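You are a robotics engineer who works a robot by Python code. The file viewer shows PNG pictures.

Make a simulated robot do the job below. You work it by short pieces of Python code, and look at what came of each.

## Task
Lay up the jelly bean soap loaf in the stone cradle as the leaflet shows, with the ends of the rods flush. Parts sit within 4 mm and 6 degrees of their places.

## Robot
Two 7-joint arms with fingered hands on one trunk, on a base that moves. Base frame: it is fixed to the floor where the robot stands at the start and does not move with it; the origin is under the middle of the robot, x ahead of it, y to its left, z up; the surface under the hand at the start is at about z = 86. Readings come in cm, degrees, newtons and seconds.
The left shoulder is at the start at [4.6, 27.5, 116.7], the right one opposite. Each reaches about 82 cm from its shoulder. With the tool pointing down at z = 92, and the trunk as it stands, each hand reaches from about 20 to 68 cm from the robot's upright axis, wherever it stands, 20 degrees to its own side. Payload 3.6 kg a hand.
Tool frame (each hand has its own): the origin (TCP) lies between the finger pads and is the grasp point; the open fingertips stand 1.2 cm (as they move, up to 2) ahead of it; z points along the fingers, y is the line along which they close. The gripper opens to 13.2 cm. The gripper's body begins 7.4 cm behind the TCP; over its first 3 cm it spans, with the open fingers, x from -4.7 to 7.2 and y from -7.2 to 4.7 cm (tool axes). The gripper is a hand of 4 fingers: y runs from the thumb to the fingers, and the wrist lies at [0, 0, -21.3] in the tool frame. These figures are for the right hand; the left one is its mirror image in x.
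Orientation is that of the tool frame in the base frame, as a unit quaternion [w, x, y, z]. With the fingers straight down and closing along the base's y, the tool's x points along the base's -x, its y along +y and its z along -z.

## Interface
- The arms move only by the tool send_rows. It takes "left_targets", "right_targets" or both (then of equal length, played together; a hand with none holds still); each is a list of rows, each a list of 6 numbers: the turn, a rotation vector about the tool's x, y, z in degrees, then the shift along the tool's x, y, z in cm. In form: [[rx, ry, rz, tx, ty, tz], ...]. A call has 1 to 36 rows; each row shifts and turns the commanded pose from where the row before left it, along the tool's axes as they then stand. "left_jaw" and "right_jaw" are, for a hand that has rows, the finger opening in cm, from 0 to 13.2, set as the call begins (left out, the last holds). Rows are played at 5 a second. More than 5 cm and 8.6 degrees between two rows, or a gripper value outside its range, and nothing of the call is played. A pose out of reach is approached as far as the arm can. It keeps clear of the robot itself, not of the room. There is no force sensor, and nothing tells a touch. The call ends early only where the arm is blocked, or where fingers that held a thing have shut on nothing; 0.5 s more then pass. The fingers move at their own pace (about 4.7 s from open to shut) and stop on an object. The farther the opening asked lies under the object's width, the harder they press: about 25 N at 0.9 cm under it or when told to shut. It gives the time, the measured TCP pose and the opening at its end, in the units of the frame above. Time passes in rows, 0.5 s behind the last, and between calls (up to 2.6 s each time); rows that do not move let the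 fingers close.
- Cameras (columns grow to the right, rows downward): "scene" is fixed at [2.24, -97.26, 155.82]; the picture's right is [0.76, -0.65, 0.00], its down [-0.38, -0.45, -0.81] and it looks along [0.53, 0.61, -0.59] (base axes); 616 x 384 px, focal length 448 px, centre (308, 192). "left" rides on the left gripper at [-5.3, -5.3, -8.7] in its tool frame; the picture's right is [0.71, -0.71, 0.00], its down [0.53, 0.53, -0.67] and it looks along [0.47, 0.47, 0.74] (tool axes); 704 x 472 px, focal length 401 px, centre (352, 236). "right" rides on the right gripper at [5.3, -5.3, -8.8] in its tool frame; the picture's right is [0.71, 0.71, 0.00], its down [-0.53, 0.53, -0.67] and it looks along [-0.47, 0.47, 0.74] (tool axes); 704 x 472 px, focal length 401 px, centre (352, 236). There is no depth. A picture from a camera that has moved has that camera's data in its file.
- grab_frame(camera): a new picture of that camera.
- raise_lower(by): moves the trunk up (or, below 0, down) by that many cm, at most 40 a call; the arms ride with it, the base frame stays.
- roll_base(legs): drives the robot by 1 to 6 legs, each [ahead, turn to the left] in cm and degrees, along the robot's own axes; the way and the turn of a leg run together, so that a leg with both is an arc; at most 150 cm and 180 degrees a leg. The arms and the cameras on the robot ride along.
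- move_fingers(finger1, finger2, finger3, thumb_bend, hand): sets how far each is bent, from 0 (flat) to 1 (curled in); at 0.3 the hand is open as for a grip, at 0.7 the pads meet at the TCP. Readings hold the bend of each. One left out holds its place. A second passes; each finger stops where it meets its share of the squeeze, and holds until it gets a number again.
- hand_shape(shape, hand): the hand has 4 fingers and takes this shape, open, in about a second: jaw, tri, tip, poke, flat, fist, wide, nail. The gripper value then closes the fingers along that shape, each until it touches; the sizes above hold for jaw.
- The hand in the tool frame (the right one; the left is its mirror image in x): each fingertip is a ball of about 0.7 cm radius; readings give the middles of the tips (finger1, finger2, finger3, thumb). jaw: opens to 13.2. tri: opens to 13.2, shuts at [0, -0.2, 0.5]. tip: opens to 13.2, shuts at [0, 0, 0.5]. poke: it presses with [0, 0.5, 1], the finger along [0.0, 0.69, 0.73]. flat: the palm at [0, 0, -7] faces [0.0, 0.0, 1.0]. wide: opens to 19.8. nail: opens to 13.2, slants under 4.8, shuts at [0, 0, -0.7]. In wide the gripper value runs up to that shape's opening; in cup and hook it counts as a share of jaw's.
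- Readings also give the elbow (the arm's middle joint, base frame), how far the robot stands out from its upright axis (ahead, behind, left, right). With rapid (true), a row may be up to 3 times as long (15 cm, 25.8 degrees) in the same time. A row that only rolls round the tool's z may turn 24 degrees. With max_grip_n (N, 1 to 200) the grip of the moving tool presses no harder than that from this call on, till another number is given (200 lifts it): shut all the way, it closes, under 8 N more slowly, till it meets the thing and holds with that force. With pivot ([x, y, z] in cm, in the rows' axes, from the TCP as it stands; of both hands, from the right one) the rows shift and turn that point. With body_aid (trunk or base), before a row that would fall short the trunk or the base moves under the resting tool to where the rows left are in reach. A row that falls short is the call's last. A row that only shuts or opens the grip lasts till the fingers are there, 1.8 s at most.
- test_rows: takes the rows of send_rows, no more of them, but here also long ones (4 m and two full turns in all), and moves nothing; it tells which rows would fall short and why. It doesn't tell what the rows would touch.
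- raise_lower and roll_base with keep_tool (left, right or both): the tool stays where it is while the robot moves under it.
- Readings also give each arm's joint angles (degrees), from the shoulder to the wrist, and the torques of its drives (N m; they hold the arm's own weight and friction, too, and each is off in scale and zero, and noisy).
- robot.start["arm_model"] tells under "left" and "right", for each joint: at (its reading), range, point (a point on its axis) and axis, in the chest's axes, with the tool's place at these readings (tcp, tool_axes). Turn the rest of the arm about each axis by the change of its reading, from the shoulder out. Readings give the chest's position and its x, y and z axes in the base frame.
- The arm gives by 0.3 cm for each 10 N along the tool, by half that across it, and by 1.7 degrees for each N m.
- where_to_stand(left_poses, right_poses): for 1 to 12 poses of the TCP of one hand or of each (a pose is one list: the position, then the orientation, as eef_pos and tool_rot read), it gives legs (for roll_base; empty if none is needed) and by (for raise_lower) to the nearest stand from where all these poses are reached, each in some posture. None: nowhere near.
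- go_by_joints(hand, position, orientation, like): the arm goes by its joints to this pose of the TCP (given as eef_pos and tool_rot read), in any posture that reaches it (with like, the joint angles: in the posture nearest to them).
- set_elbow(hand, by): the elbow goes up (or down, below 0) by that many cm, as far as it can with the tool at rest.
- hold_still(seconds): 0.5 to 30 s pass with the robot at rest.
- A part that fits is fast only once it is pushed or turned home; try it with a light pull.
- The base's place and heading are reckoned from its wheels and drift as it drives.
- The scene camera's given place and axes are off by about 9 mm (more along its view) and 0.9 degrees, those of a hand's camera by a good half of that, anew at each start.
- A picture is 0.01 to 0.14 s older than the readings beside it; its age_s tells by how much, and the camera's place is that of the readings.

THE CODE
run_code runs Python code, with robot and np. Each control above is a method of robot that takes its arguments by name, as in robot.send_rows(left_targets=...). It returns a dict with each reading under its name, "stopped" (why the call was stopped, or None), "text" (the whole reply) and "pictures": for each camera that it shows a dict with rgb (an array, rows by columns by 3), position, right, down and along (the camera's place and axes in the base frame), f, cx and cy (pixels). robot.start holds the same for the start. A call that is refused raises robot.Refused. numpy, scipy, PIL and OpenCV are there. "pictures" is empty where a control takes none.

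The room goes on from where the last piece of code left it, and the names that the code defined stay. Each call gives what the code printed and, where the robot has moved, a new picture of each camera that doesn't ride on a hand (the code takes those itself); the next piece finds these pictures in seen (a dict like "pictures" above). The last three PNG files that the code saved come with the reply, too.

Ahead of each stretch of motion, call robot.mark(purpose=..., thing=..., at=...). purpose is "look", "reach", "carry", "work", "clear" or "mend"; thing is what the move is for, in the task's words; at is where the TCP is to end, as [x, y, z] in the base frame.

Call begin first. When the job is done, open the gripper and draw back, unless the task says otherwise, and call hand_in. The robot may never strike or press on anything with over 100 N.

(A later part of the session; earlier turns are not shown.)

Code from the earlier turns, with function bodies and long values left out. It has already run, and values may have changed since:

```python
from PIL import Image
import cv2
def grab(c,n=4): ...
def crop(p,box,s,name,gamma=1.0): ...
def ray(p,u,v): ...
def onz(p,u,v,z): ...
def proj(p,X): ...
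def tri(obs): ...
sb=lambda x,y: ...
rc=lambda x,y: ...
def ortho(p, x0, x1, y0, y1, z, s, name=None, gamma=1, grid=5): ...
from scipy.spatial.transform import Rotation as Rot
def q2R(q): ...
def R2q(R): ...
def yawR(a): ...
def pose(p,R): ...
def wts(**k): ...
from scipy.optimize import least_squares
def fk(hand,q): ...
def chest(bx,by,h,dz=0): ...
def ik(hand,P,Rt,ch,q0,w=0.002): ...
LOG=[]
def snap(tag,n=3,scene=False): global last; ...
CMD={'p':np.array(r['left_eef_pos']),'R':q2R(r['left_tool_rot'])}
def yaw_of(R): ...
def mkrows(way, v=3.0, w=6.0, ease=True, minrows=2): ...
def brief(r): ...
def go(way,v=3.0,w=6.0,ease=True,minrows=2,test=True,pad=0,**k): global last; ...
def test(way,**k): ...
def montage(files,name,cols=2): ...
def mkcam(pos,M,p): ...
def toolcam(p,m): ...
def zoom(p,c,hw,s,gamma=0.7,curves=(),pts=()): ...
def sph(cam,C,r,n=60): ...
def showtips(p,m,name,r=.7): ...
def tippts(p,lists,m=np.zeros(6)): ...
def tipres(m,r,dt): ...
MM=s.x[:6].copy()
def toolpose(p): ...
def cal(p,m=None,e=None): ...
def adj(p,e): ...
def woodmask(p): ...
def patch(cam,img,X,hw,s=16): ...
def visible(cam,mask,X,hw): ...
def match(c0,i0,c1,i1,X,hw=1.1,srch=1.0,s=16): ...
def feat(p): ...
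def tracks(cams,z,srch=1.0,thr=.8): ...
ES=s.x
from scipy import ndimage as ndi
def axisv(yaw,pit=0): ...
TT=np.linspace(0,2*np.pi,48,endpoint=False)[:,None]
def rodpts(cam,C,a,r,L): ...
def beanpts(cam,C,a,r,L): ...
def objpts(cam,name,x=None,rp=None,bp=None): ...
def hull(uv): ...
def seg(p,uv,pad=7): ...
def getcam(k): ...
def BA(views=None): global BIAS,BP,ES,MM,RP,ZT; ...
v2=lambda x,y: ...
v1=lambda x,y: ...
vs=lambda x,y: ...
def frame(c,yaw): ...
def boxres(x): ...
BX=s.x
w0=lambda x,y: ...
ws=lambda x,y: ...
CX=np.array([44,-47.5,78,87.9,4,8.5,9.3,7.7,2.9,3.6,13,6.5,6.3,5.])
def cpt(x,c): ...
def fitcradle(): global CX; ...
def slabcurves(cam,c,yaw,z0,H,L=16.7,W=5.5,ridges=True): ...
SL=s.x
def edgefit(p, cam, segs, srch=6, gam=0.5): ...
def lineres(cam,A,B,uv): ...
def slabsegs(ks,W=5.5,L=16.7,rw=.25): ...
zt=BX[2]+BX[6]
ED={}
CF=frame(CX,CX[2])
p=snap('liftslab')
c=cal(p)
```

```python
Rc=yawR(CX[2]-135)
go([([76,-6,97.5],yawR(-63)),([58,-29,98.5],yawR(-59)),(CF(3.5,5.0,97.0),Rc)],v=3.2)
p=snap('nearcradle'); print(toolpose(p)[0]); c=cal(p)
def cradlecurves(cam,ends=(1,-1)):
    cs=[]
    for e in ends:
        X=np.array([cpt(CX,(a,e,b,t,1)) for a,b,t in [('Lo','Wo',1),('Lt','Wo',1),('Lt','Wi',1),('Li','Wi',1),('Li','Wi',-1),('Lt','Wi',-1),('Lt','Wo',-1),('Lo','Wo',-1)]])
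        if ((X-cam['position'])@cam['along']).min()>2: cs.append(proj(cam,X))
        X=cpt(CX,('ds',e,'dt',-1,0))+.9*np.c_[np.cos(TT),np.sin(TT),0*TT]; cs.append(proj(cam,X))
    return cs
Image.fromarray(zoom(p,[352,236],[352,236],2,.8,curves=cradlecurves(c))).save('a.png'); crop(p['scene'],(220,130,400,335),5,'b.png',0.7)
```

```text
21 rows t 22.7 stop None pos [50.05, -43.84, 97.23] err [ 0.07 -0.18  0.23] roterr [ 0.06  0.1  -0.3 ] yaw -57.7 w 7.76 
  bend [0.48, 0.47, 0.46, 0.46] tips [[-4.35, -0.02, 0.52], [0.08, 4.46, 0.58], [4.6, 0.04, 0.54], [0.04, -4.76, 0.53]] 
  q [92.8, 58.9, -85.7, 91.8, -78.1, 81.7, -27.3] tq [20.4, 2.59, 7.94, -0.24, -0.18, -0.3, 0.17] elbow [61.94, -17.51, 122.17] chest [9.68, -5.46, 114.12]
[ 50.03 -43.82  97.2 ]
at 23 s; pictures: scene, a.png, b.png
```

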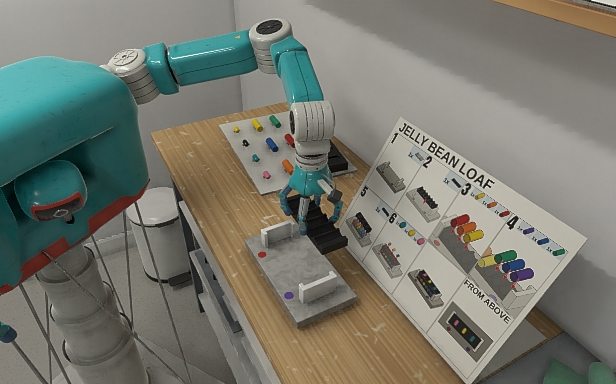

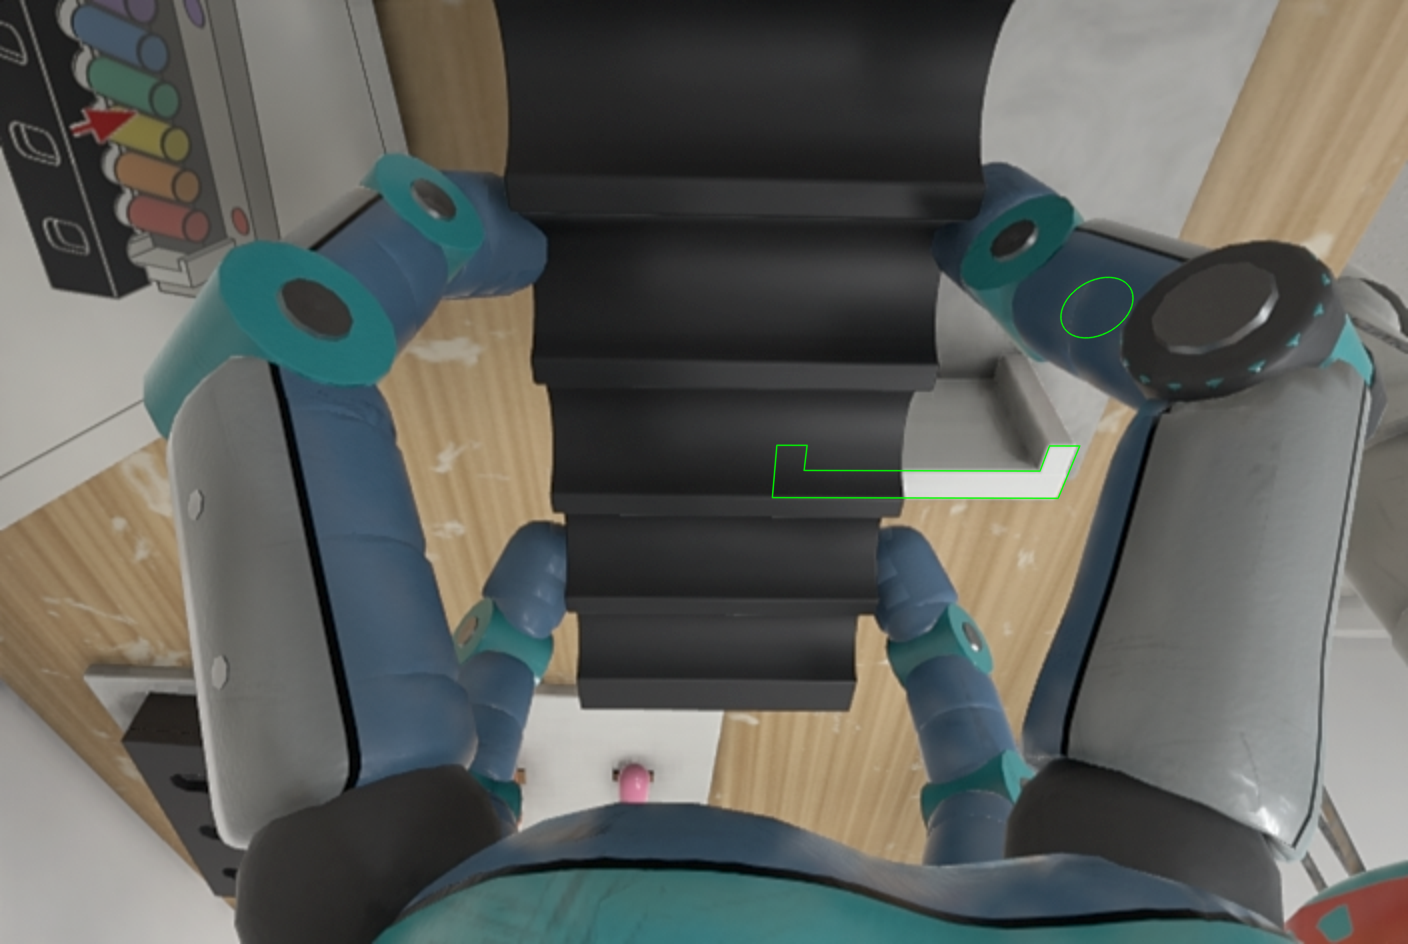

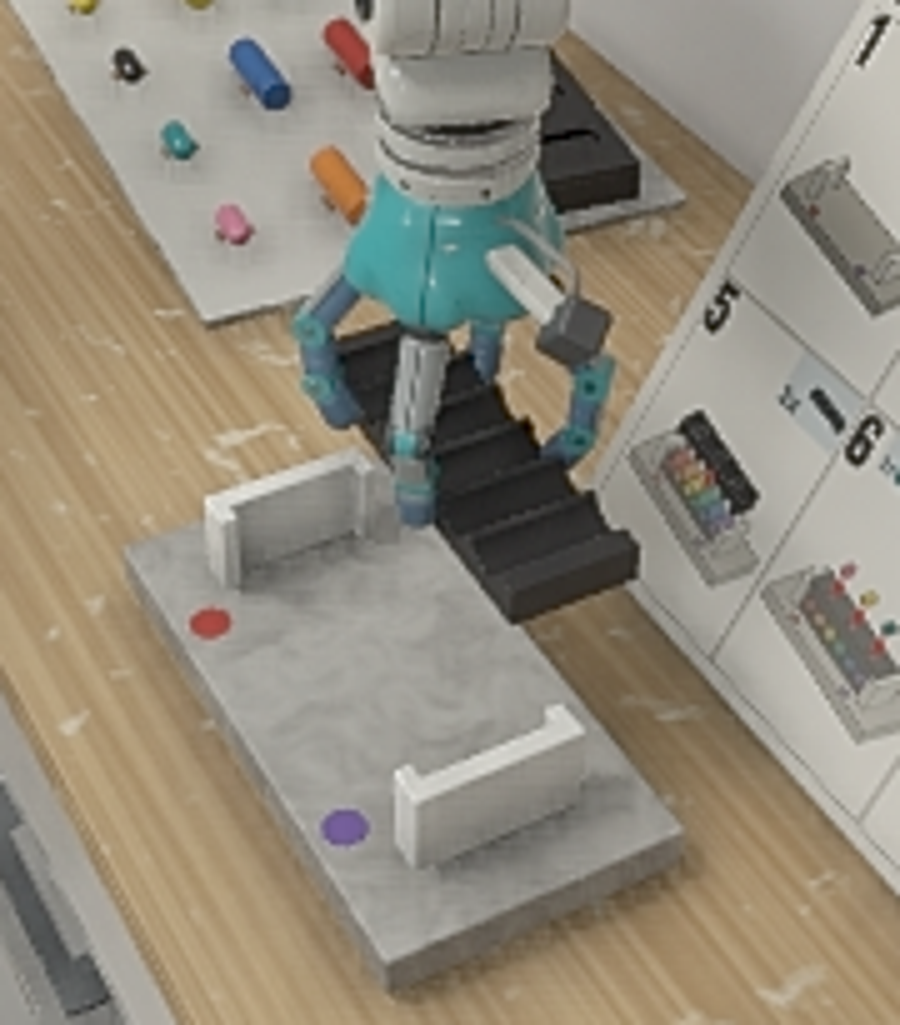

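```python
# object frame: X=along (s), Y=-t, Z up ; origin at the middle of the top face
def objR(yaw): return Rot.from_euler('z',yaw,degrees=True)
R_IN0=yawR(-135).inv()   # object in tool, nominal
def inhandF(x): 
    R=R_IN0*Rot.from_rotvec(x[3:6],degrees=True); o=R_IN0.apply(x[:3]); return (lambda s,t,z=0:o+R.apply([s,-t,z])),o,R
def fit_inhand(p,x0,segs,it=2,srch=5,tilt=.5):
    c=toolcam(p,MM); x=np.array(x0,float)
    for i in range(it):
        F=inhandF(x)[0]; ed=edgefit(p,c,[(F(*a),F(*b),0) for a,b in segs],srch if i==0 else 2.5)
        def f(y):
            F=inhandF(y)[0]; return np.r_[np.array([lineres(c,F(*a),F(*b),uv) for (a,b),(uv,_) in zip(segs,ed)])/.4,y[3:5]/tilt]
        s=least_squares(f,x,loss='cauchy',f_scale=1.5); x=s.x
    return x,s.fun*.4
SG=slabsegs(range(-1,3),5.56,16.76)
for k in [5,6,7]:
    IH,res=fit_inhand(LOG[k],[-1.4,0,.25,0,0,0],SG); print(k,IH,np.median(np.abs(res)))
print(res)
p=LOG[7]; F=inhandF(IH)[0]; t,R=toolpose(p); sc=adj(p['scene'],ES); tc=toolcam(p,MM)
box=lambda F,z,L=8.38,W=2.78:np.array([F(s*L,tt*W,z) for s,tt in [(-1,-1),(1,-1),(1,1),(-1,1)]])
Image.fromarray(zoom(p['scene'],[305,250],[60,62],9,.6,curves=[proj(sc,t+box(F,z)@R.T) for z in (0,-1.62)]+cradlecurves(sc))).save('b.png')
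Image.fromarray(zoom(p,[400,220],[160,150],3.6,.6,curves=[proj(tc,np.array([F(*a),F(*b)])) for a,b in SG]+cradlecurves(cal(p),(1,)))).save('a.png')
def place_pose(IH,c,yaw,ztop,level=True):
    _,o,R=inhandF(IH if not level else np.r_[IH[:3],0,0,IH[5]]); Rt=objR(yaw)*R.inv(); return np.array([c[0],c[1],ztop])-Rt.apply(o),Rt
G,Rg=place_pose(IH,CX,CX[2],CX[3]+1.62); print(G,yaw_of(Rg))
```

```text
5 [-1.52  0.13  0.28 -0.12  0.08 -0.78] 0.1259458816570486
6 [-1.52  0.13  0.27 -0.15 -0.05 -0.77] 0.09810530472954812
7 [-1.53  0.12  0.3   0.03  0.17 -0.77] 0.13694084299888454
[-0.14  0.18 -0.13 -0.32  0.07  0.12 -0.24  1.64  0.1   0.39 -0.39 -0.1
  0.06  0.64 -0.39  0.36  0.05 -0.06  0.12 -1.21 -0.27  0.22 -0.16  0.28
 -0.1   0.08  0.02  0.11  0.02  0.13]
[ 44.77 -44.53  89.39] -56.6802354939461
at 23 s; pictures: b.png, a.png
```

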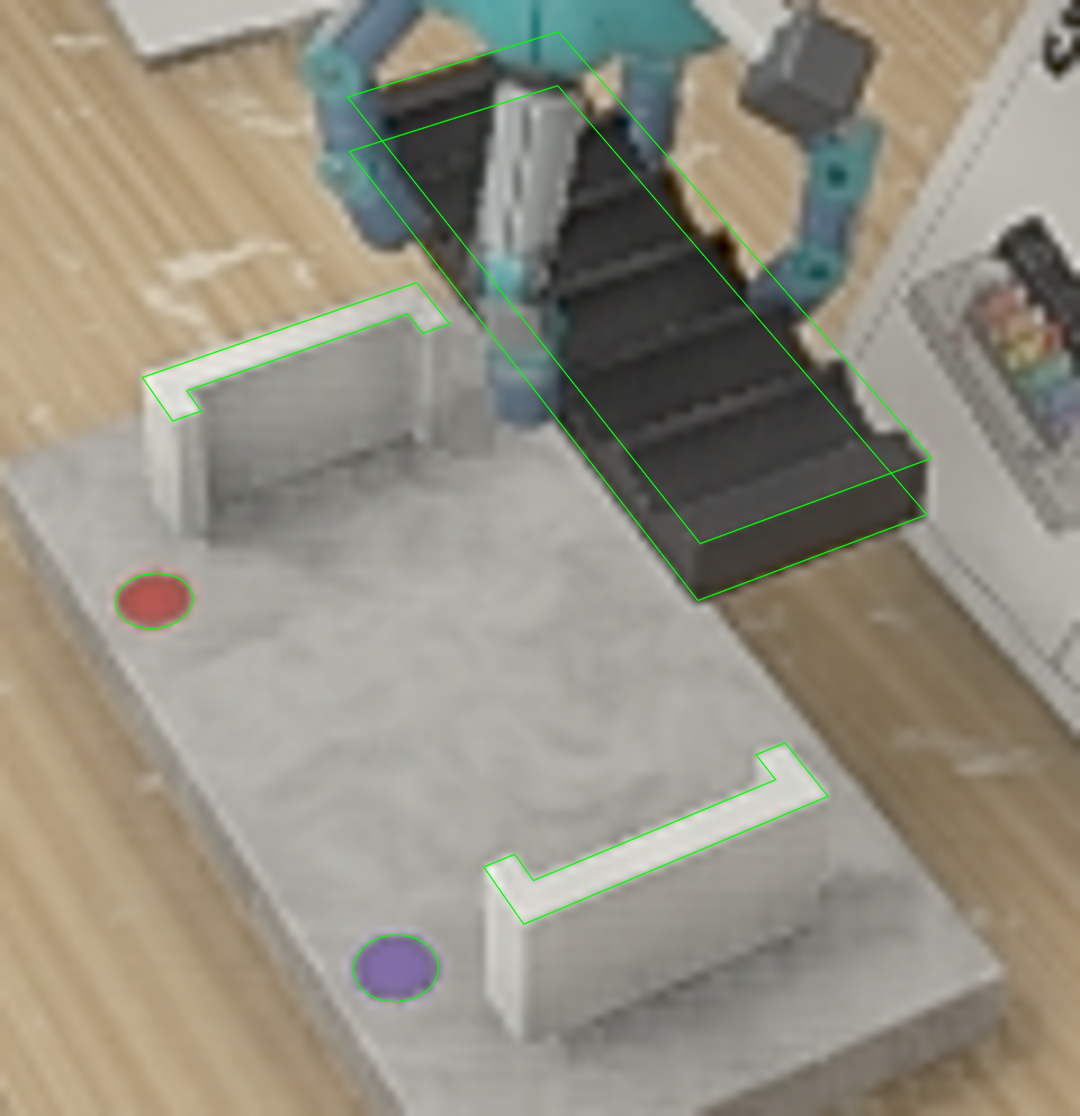

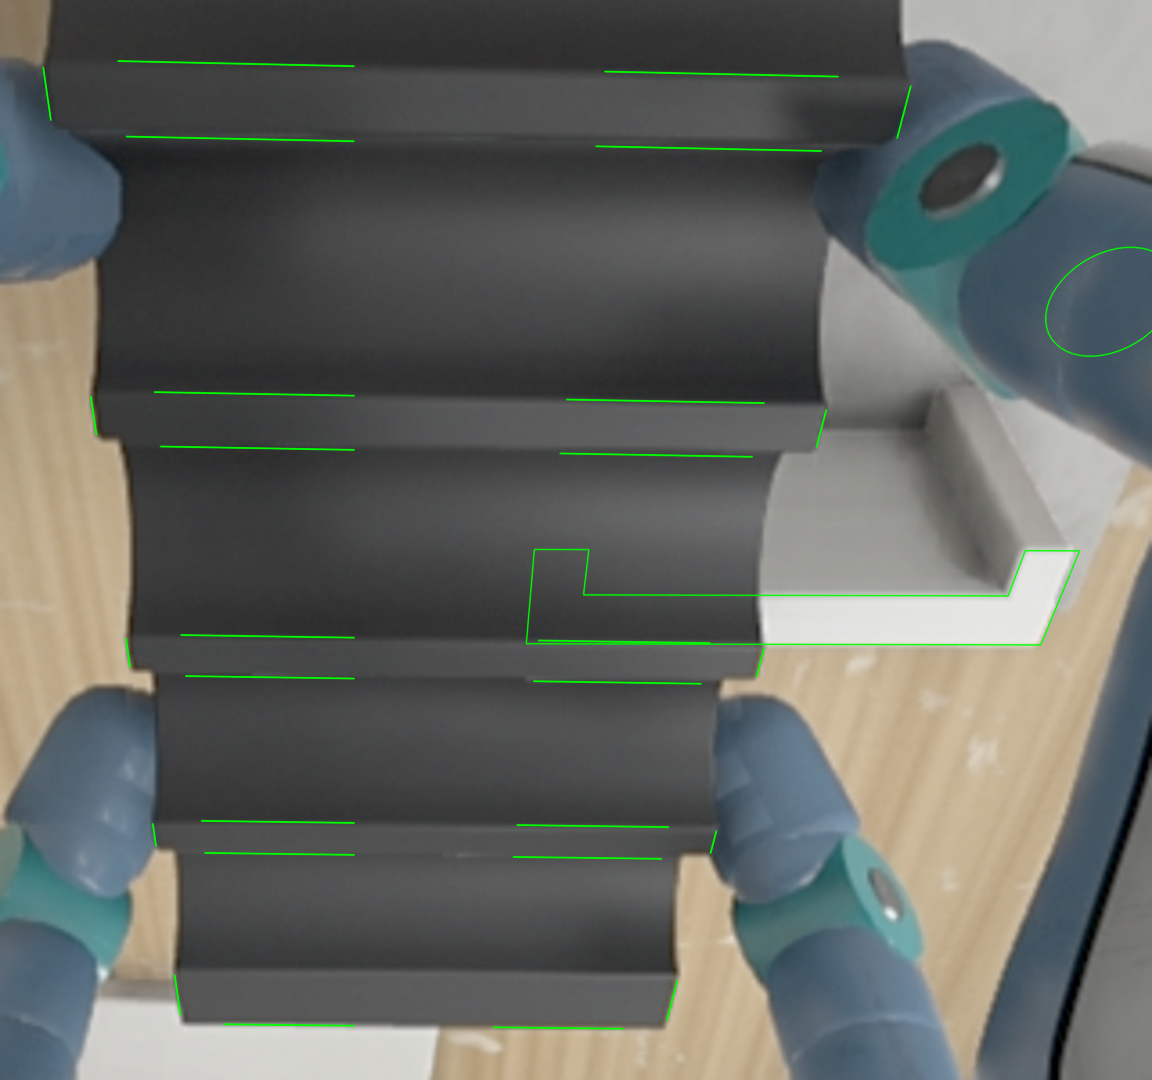

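```python
ERR=np.array([.04,-.12,.17])
H=G+[0,0,3.88+.45]-ERR
go([(H+[1.0,0.1,1.3],Rg),(H,Rg)],v=1.3)
p=snap('hover'); t,R=toolpose(p); print(t,t-G,yaw_of(Rot.from_matrix(R)))
def showslab(p,IH,Hh):
    F=inhandF(IH)[0]; t,R=toolpose(p); sc=adj(p['scene'],ES); tc=toolcam(p,MM); CF=frame(CX,CX[2])
    Wd=t+box(F,-Hh)@R.T; print('slab bottom corners in cradle frame',np.c_[(Wd-CF(0,0,0))@axisv(CX[2]),(Wd-CF(0,0,0))@axisv(CX[2]-90),Wd[:,2]-CX[3]])
    Image.fromarray(zoom(p['scene'],[300,265],[50,50],10,.6,curves=[proj(sc,t+box(F,z)@R.T) for z in (0,-Hh)]+cradlecurves(sc))).save('b.png')
    Image.fromarray(zoom(p,[360,290],[130,110],5,.7,curves=cradlecurves(cal(p),(1,)))).save('a.png')
IH,res=fit_inhand(p,IH,SG); print(IH); showslab(p,IH,1.62)
```

```text
7 rows t 24.6 stop None pos [44.9, -44.57, 93.68] err [ 0.17 -0.16  0.13] roterr [ 0.26 -0.01  0.06] yaw -56.6 w 7.76 
  bend [0.48, 0.47, 0.46, 0.46] tips [[-4.35, -0.02, 0.52], [-0.03, 4.36, 0.46], [4.6, 0.04, 0.54], [0.04, -4.76, 0.53]] 
  q [91.3, 52.1, -86.7, 93.4, -81.1, 78.5, -18.4] tq [20.5, 1.66, 7.83, -0.15, -0.15, -0.25, 0.16] elbow [60.07, -20.77, 120.8] chest [9.67, -5.46, 114.12]
[ 44.83 -44.47  93.77] [0.06 0.06 4.37] -56.66118112507715
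[-1.53  0.12  0.28  0.25  0.12 -0.79]
slab bottom corners in cradle frame [[-8.3  -2.73  4.33]
 [ 8.46 -2.73  4.39]
 [ 8.46  2.83  4.37]
 [-8.3   2.83  4.3 ]]
at 25 s; pictures: scene, b.png, a.png
```

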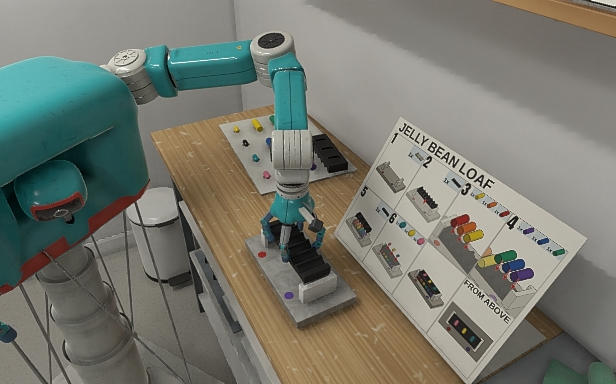

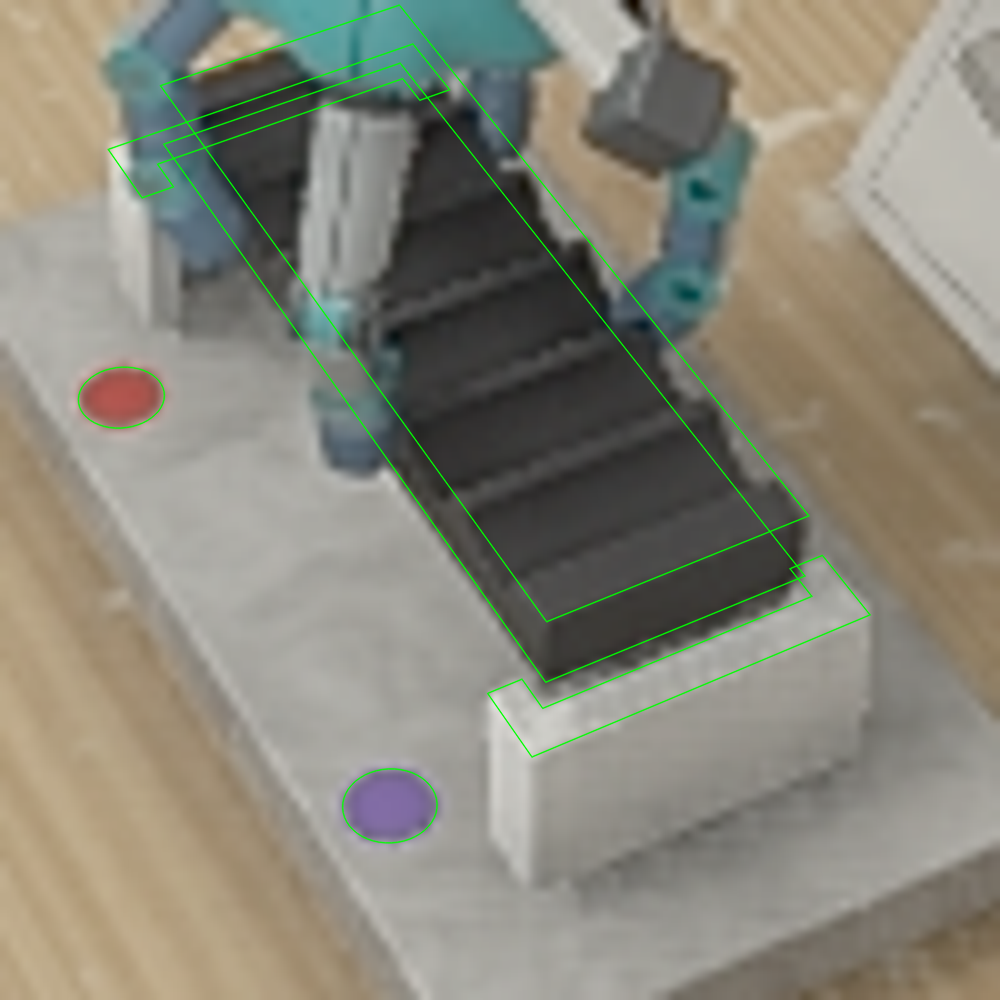

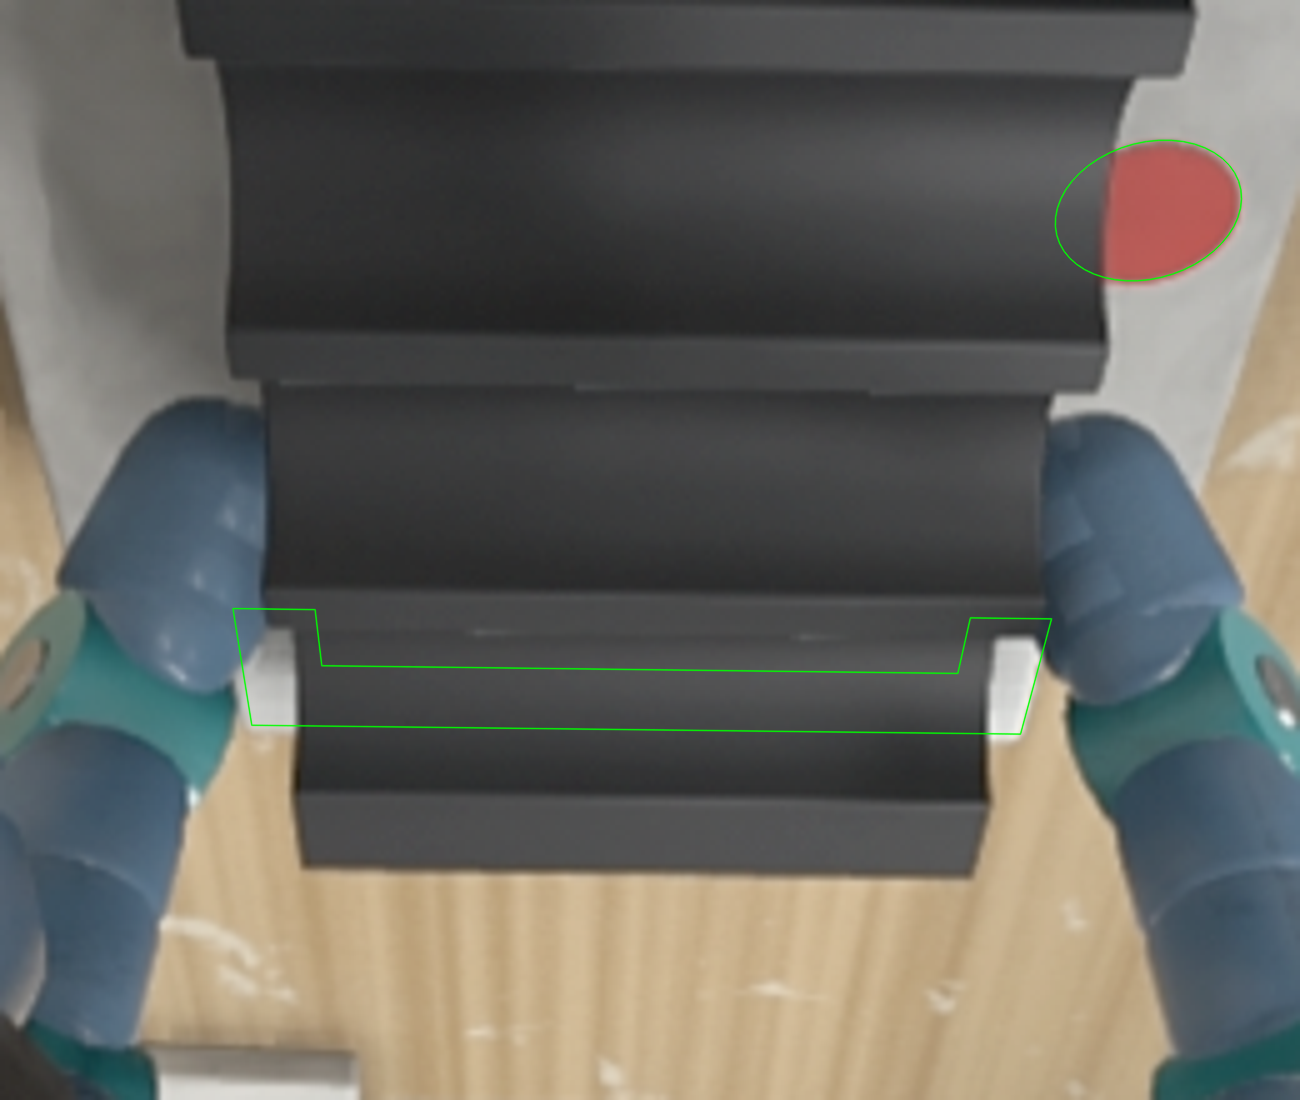

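```python
H2=CMD['p']+[-.06,-.01,0]
go([(H2+[0,0,-.3],Rg),(H2+[0,0,-1.4],Rg)],v=.45,ease=False)
p=snap('enter'); t,R=toolpose(p); print(t,t-G,yaw_of(Rot.from_matrix(R)))
IH,res=fit_inhand(p,IH,SG,tilt=3); print(IH,np.median(np.abs(res))); showslab(p,IH,1.62)
```

```text
4 rows t 25.9 stop None pos [44.74, -44.42, 92.28] err [ 0.07 -0.    0.13] roterr [ 0.26 -0.01 -0.04] yaw -56.7 w 7.75 
  bend [0.48, 0.47, 0.47, 0.46] tips [[-4.35, -0.02, 0.52], [0.01, 4.53, 0.47], [4.6, 0.04, 0.54], [0.04, -4.76, 0.53]] 
  q [90.0, 51.4, -87.3, 93.2, -82.3, 77.2, -18.2] tq [19.99, 2.62, 7.87, 0.17, -0.08, -0.33, 0.14] elbow [59.66, -20.77, 119.65] chest [9.68, -5.46, 114.12]
[ 44.7  -44.54  92.37] [-0.06 -0.01  2.97] -56.813684753528534
[-1.53  0.11  0.29  0.36  0.03 -0.87] 0.07743631448294133
slab bottom corners in cradle frame [[-8.39 -2.88  2.94]
 [ 8.37 -2.81  3.01]
 [ 8.34  2.75  2.97]
 [-8.42  2.68  2.9 ]]
at 26 s; pictures: scene, b.png, a.png
```

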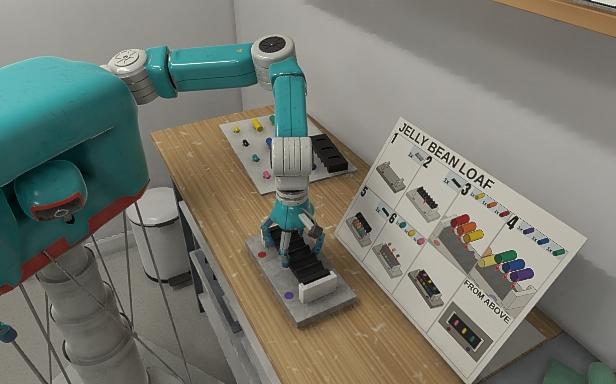

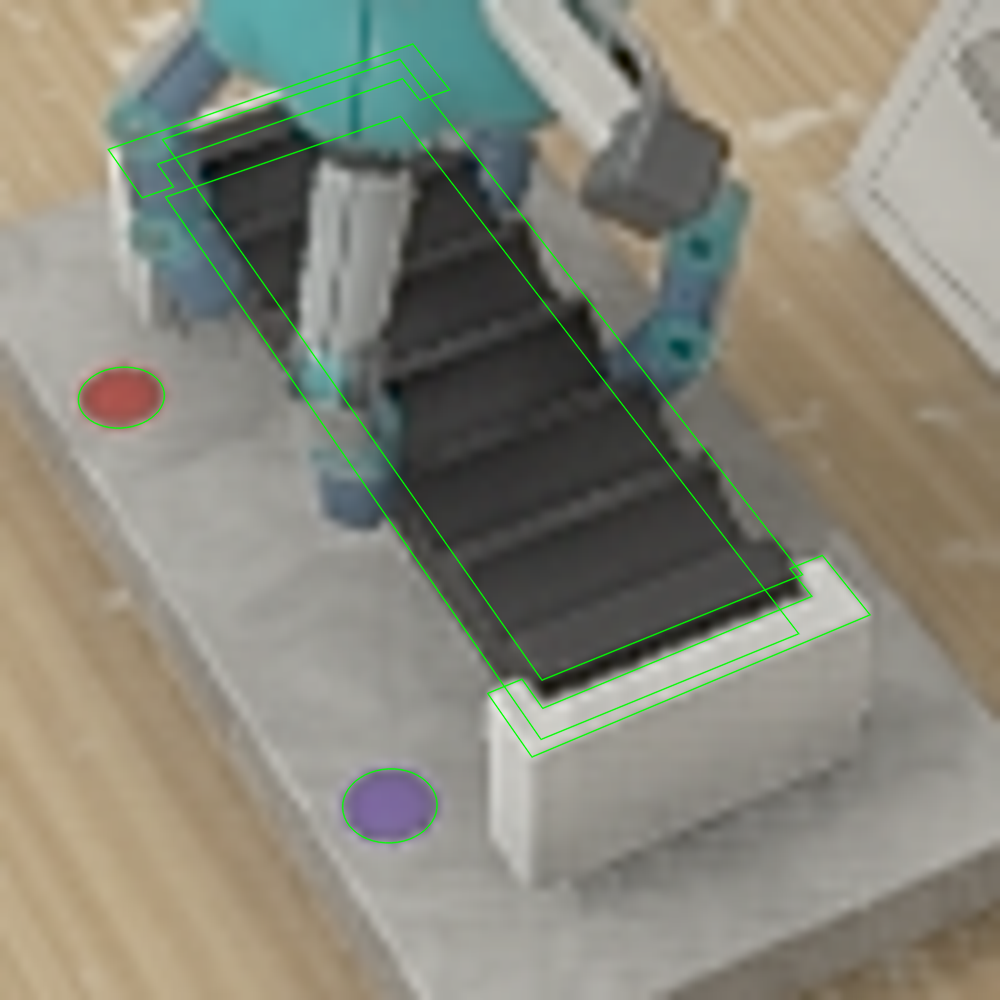

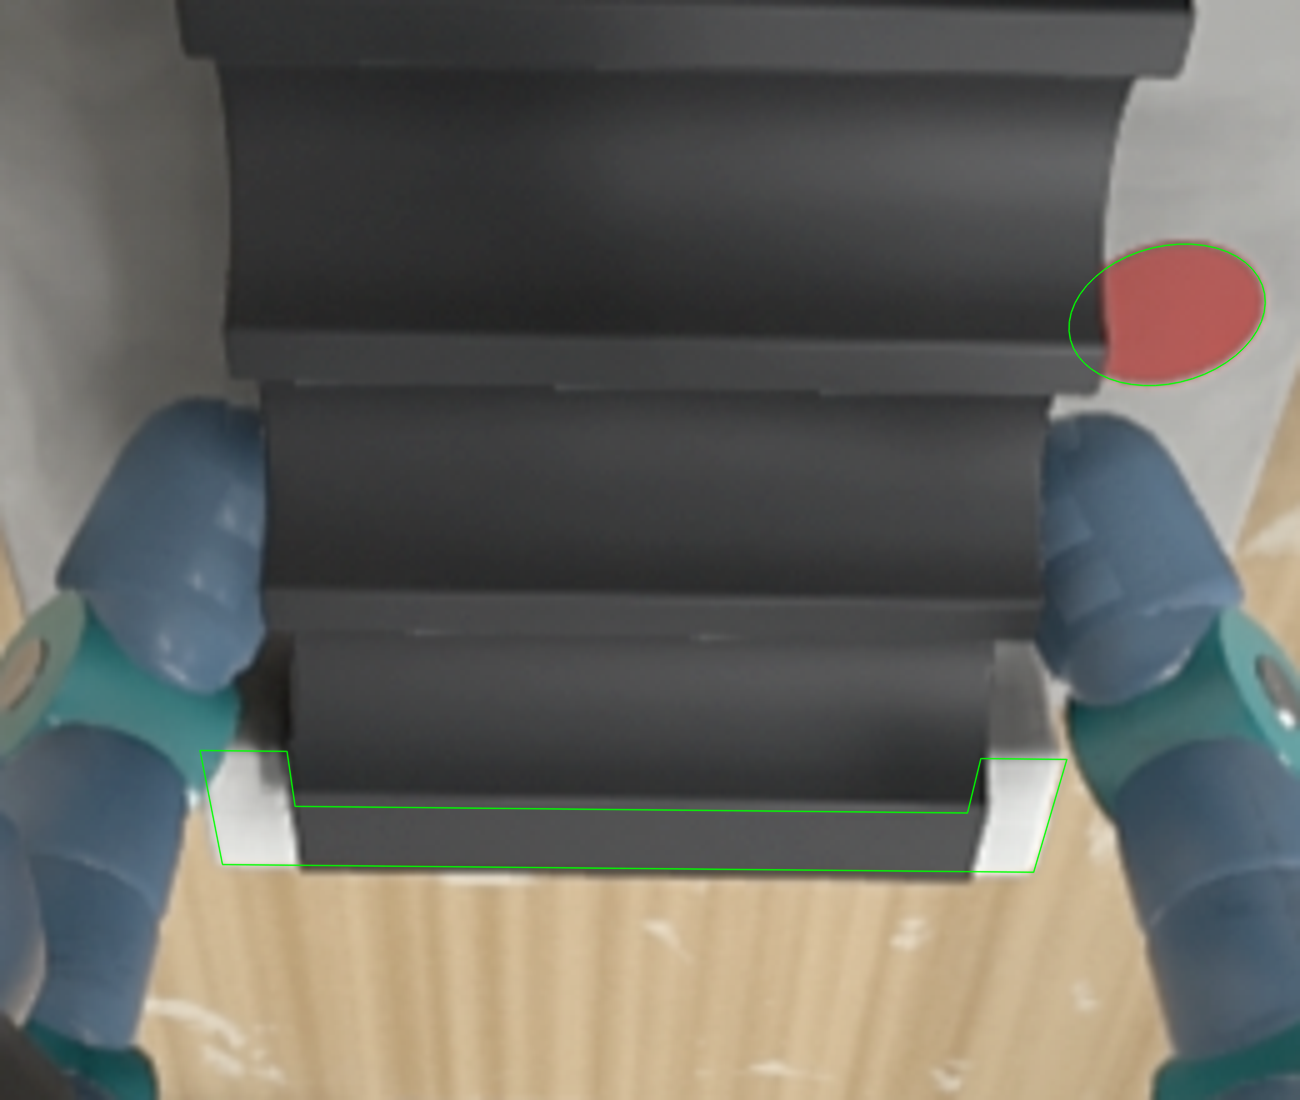

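```python
go([(CMD['p']+[.03,0,-2.93],Rg)],v=.7)
p=snap('down'); t,R=toolpose(p); print(t,t-G)
IH2,res=fit_inhand(p,IH,SG,tilt=3); print(IH2,np.median(np.abs(res)))
if abs(t[2]-G[2])<.25 and np.abs(IH2-IH)[:3].max()<.25:
    robot.mark(purpose="clear",thing="grooved bottom slab of the soap loaf",at=(G+[0,0,8]).tolist())
    go([(CMD['p'],Rg)],minrows=1,ease=False,left_jaw=10.0)
    p=snap('released'); print(toolpose(p)[0]); IH3,res=fit_inhand(p,IH2,SG,tilt=3); print(IH3,np.median(np.abs(res)))
    showslab(p,IH3,1.62)
else: showslab(p,IH2,1.62)
```

```text
7 rows t 27.8 stop None pos [44.71, -44.58, 89.5] err [ 0.01 -0.16  0.28] roterr [ 0.26 -0.01  0.06] yaw -56.6 w 7.76 
  bend [0.48, 0.47, 0.46, 0.46] tips [[-4.35, -0.02, 0.52], [0.01, 4.53, 0.47], [4.6, 0.04, 0.54], [0.04, -4.76, 0.53]] 
  q [87.5, 50.0, -88.4, 92.4, -84.8, 74.8, -17.8] tq [19.5, 1.94, 6.61, 0.68, 0.22, -0.35, 0.14] elbow [59.64, -20.89, 118.29] chest [9.67, -5.44, 114.12]
[ 44.6  -44.61  89.48] [-0.16 -0.08  0.09]
[-1.52  0.11  0.32  0.34  0.23 -0.89] 0.14259057920471568
1 rows t 29.2 stop None pos [44.71, -44.7, 89.41] err [ 0.01 -0.28  0.19] roterr [0.21 0.15 0.06] yaw -56.6 w 10.2 
  bend [0.39, 0.39, 0.4, 0.39] tips [[-5.91, 0.01, 0.43], [0.03, 5.68, 0.48], [5.62, -0.01, 0.57], [-0.01, -5.63, 0.54]] 
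  q [87.5, 50.0, -88.4, 92.4, -84.7, 74.7, -17.8] tq [19.6, 2.01, 6.97, -0.07, -0.11, -0.09, 0.07] elbow [59.64, -20.89, 118.29] chest [9.67, -5.45, 114.12]
[ 44.59 -44.64  89.34]
[-1.53  0.08  0.38 -0.06  0.39 -1.01] 0.23059051648352605
slab bottom corners in cradle frame [[-8.52 -2.91  0.05]
 [ 8.24 -2.84  0.  ]
 [ 8.21  2.72  0.  ]
 [-8.55  2.65  0.04]]
at 29 s; pictures: scene, b.png, a.png
```

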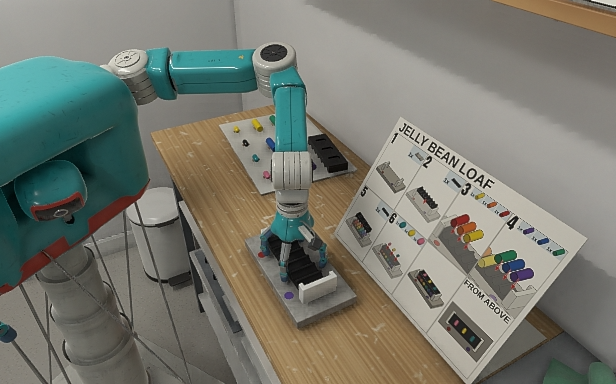

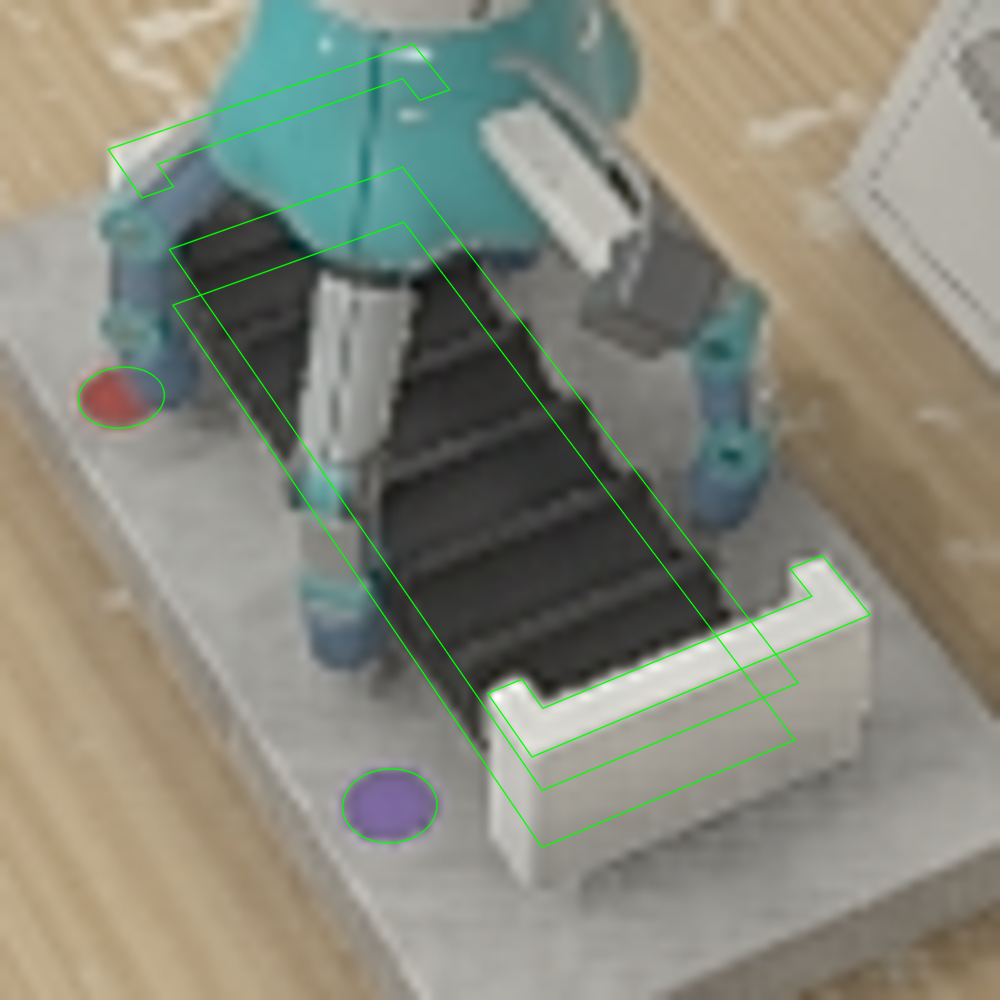

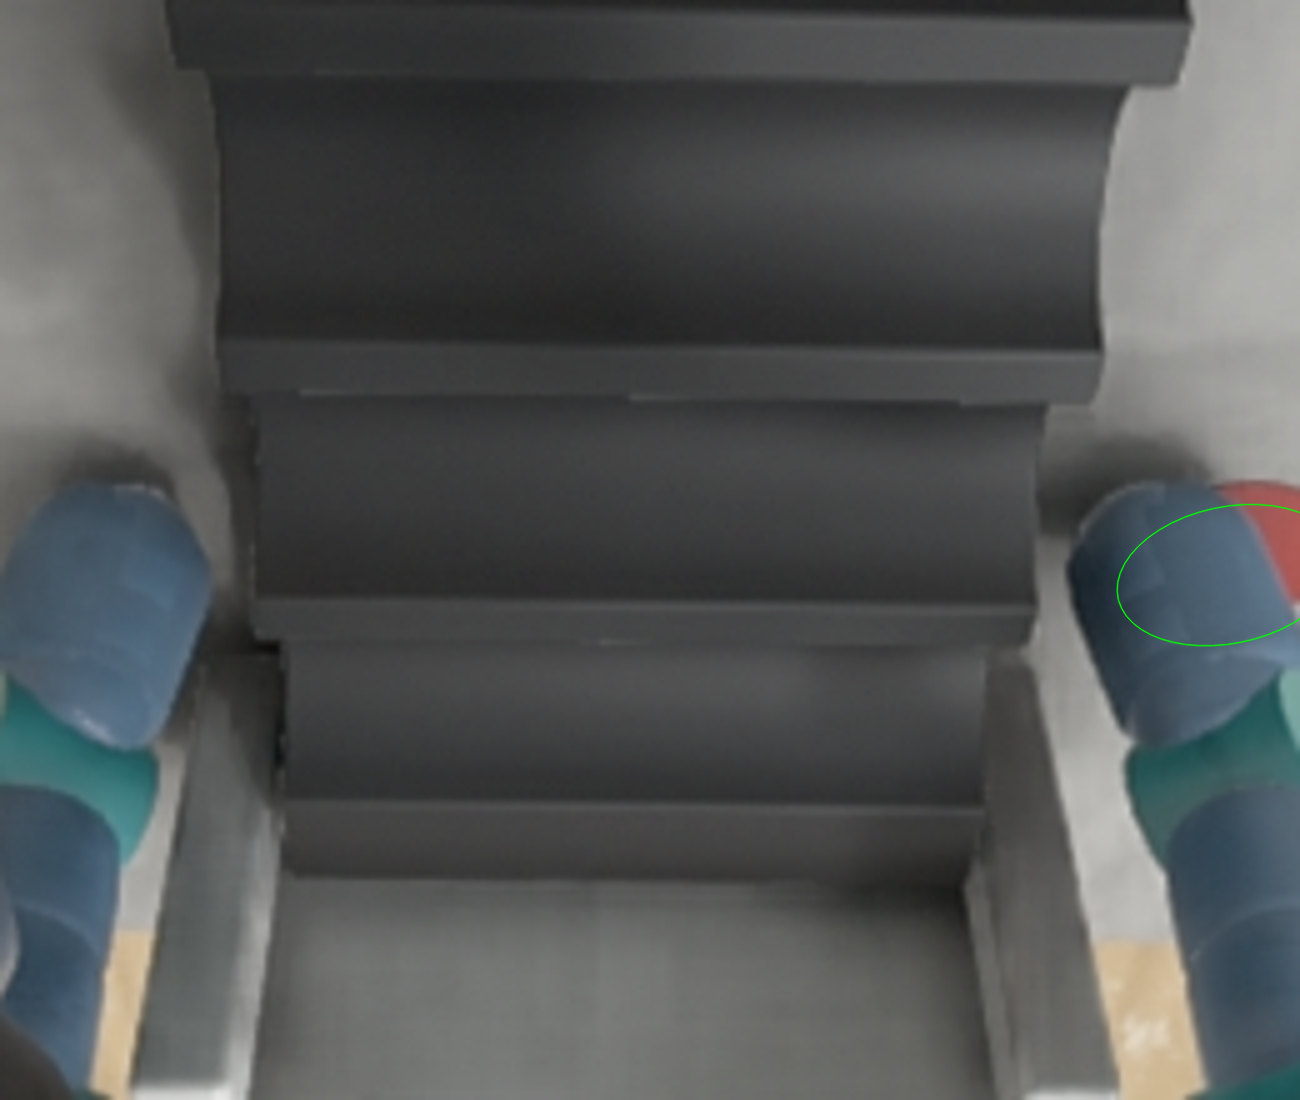

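```python
P0=CMD['p'].copy()
go([(P0+[0,0,4.5],Rg),(P0+[1.0,1.0,10],yawR(-53))],v=1.8)
p=snap('slabdone'); c=cal(p)
Image.fromarray(zoom(p,[352,236],[352,236],2,.6,curves=cradlecurves(c,(1,))+slabcurves(c,CX,CX[2],CX[3],1.62))).save('a.png')
robot.mark(purpose="reach",thing="red rod",at=[75.9,-5.9,88.4])
last=robot.hand_shape(shape='wide',hand='left'); brief(last)
last=robot.move_fingers(finger2=.47,thumb_bend=.47,hand='left'); brief(last); print(last['left_shape'])
p=snap('shaped'); crop(p,(0,0,704,472),1.5,'b.png',0.7); crop(p['scene'],(210,150,390,335),5,'c.png',0.7)
```

```text
8 rows t 31.2 stop None pos [45.62, -43.47, 99.43] err [-0.08 -0.05  0.21] roterr [0.1  0.21 0.02] yaw -53.0 w 10.15 
  bend [0.4, 0.39, 0.4, 0.39] tips [[-5.64, 0.09, 0.51], [0.03, 5.68, 0.48], [5.62, -0.01, 0.57], [-0.01, -5.63, 0.54]] 
  q [96.6, 56.5, -85.3, 95.2, -76.0, 82.8, -15.9] tq [19.59, 1.91, 7.35, -0.38, -0.06, -0.06, 0.11] elbow [60.6, -19.07, 123.69] chest [9.67, -5.45, 114.1]
t 32.1 stop None pos [45.63, -43.48, 99.42] err [-0.07 -0.06  0.2 ] roterr [0.1  0.21 0.02] yaw -53.0 w 19.22 
  bend [0.0, 0.0, 0.0, 0.02] tips [[-10.33, -0.01, -1.66], [0.01, 10.44, -1.7], [10.43, 0.04, -1.68], [-0.02, -10.12, -1.48]] 
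  q [96.6, 56.4, -85.3, 95.2, -76.0, 82.8, -15.9] tq [18.98, 1.43, 7.22, -0.18, -0.12, -0.18, 0.09] elbow [60.6, -19.07, 123.69] chest [9.67, -5.45, 114.1]
t 33.4 stop None pos [45.63, -43.48, 99.42] err [-0.07 -0.06  0.2 ] roterr [0.1  0.21 0.02] yaw -53.0 w 11.27 
  bend [0.0, 0.22, 0.0, 0.28] tips [[-10.33, -0.01, -1.66], [0.04, 8.09, 0.22], [10.46, 0.01, -1.82], [-0.03, -7.2, 0.54]] 
  q [96.6, 56.4, -85.3, 95.2, -76.0, 82.8, -15.9] tq [19.22, 1.69, 7.22, -0.29, -0.1, -0.17, 0.08] elbow [60.6, -19.07, 123.69] chest [9.67, -5.45, 114.1]
fingers
at 33 s; pictures: scene, a.png, b.png, c.png
```

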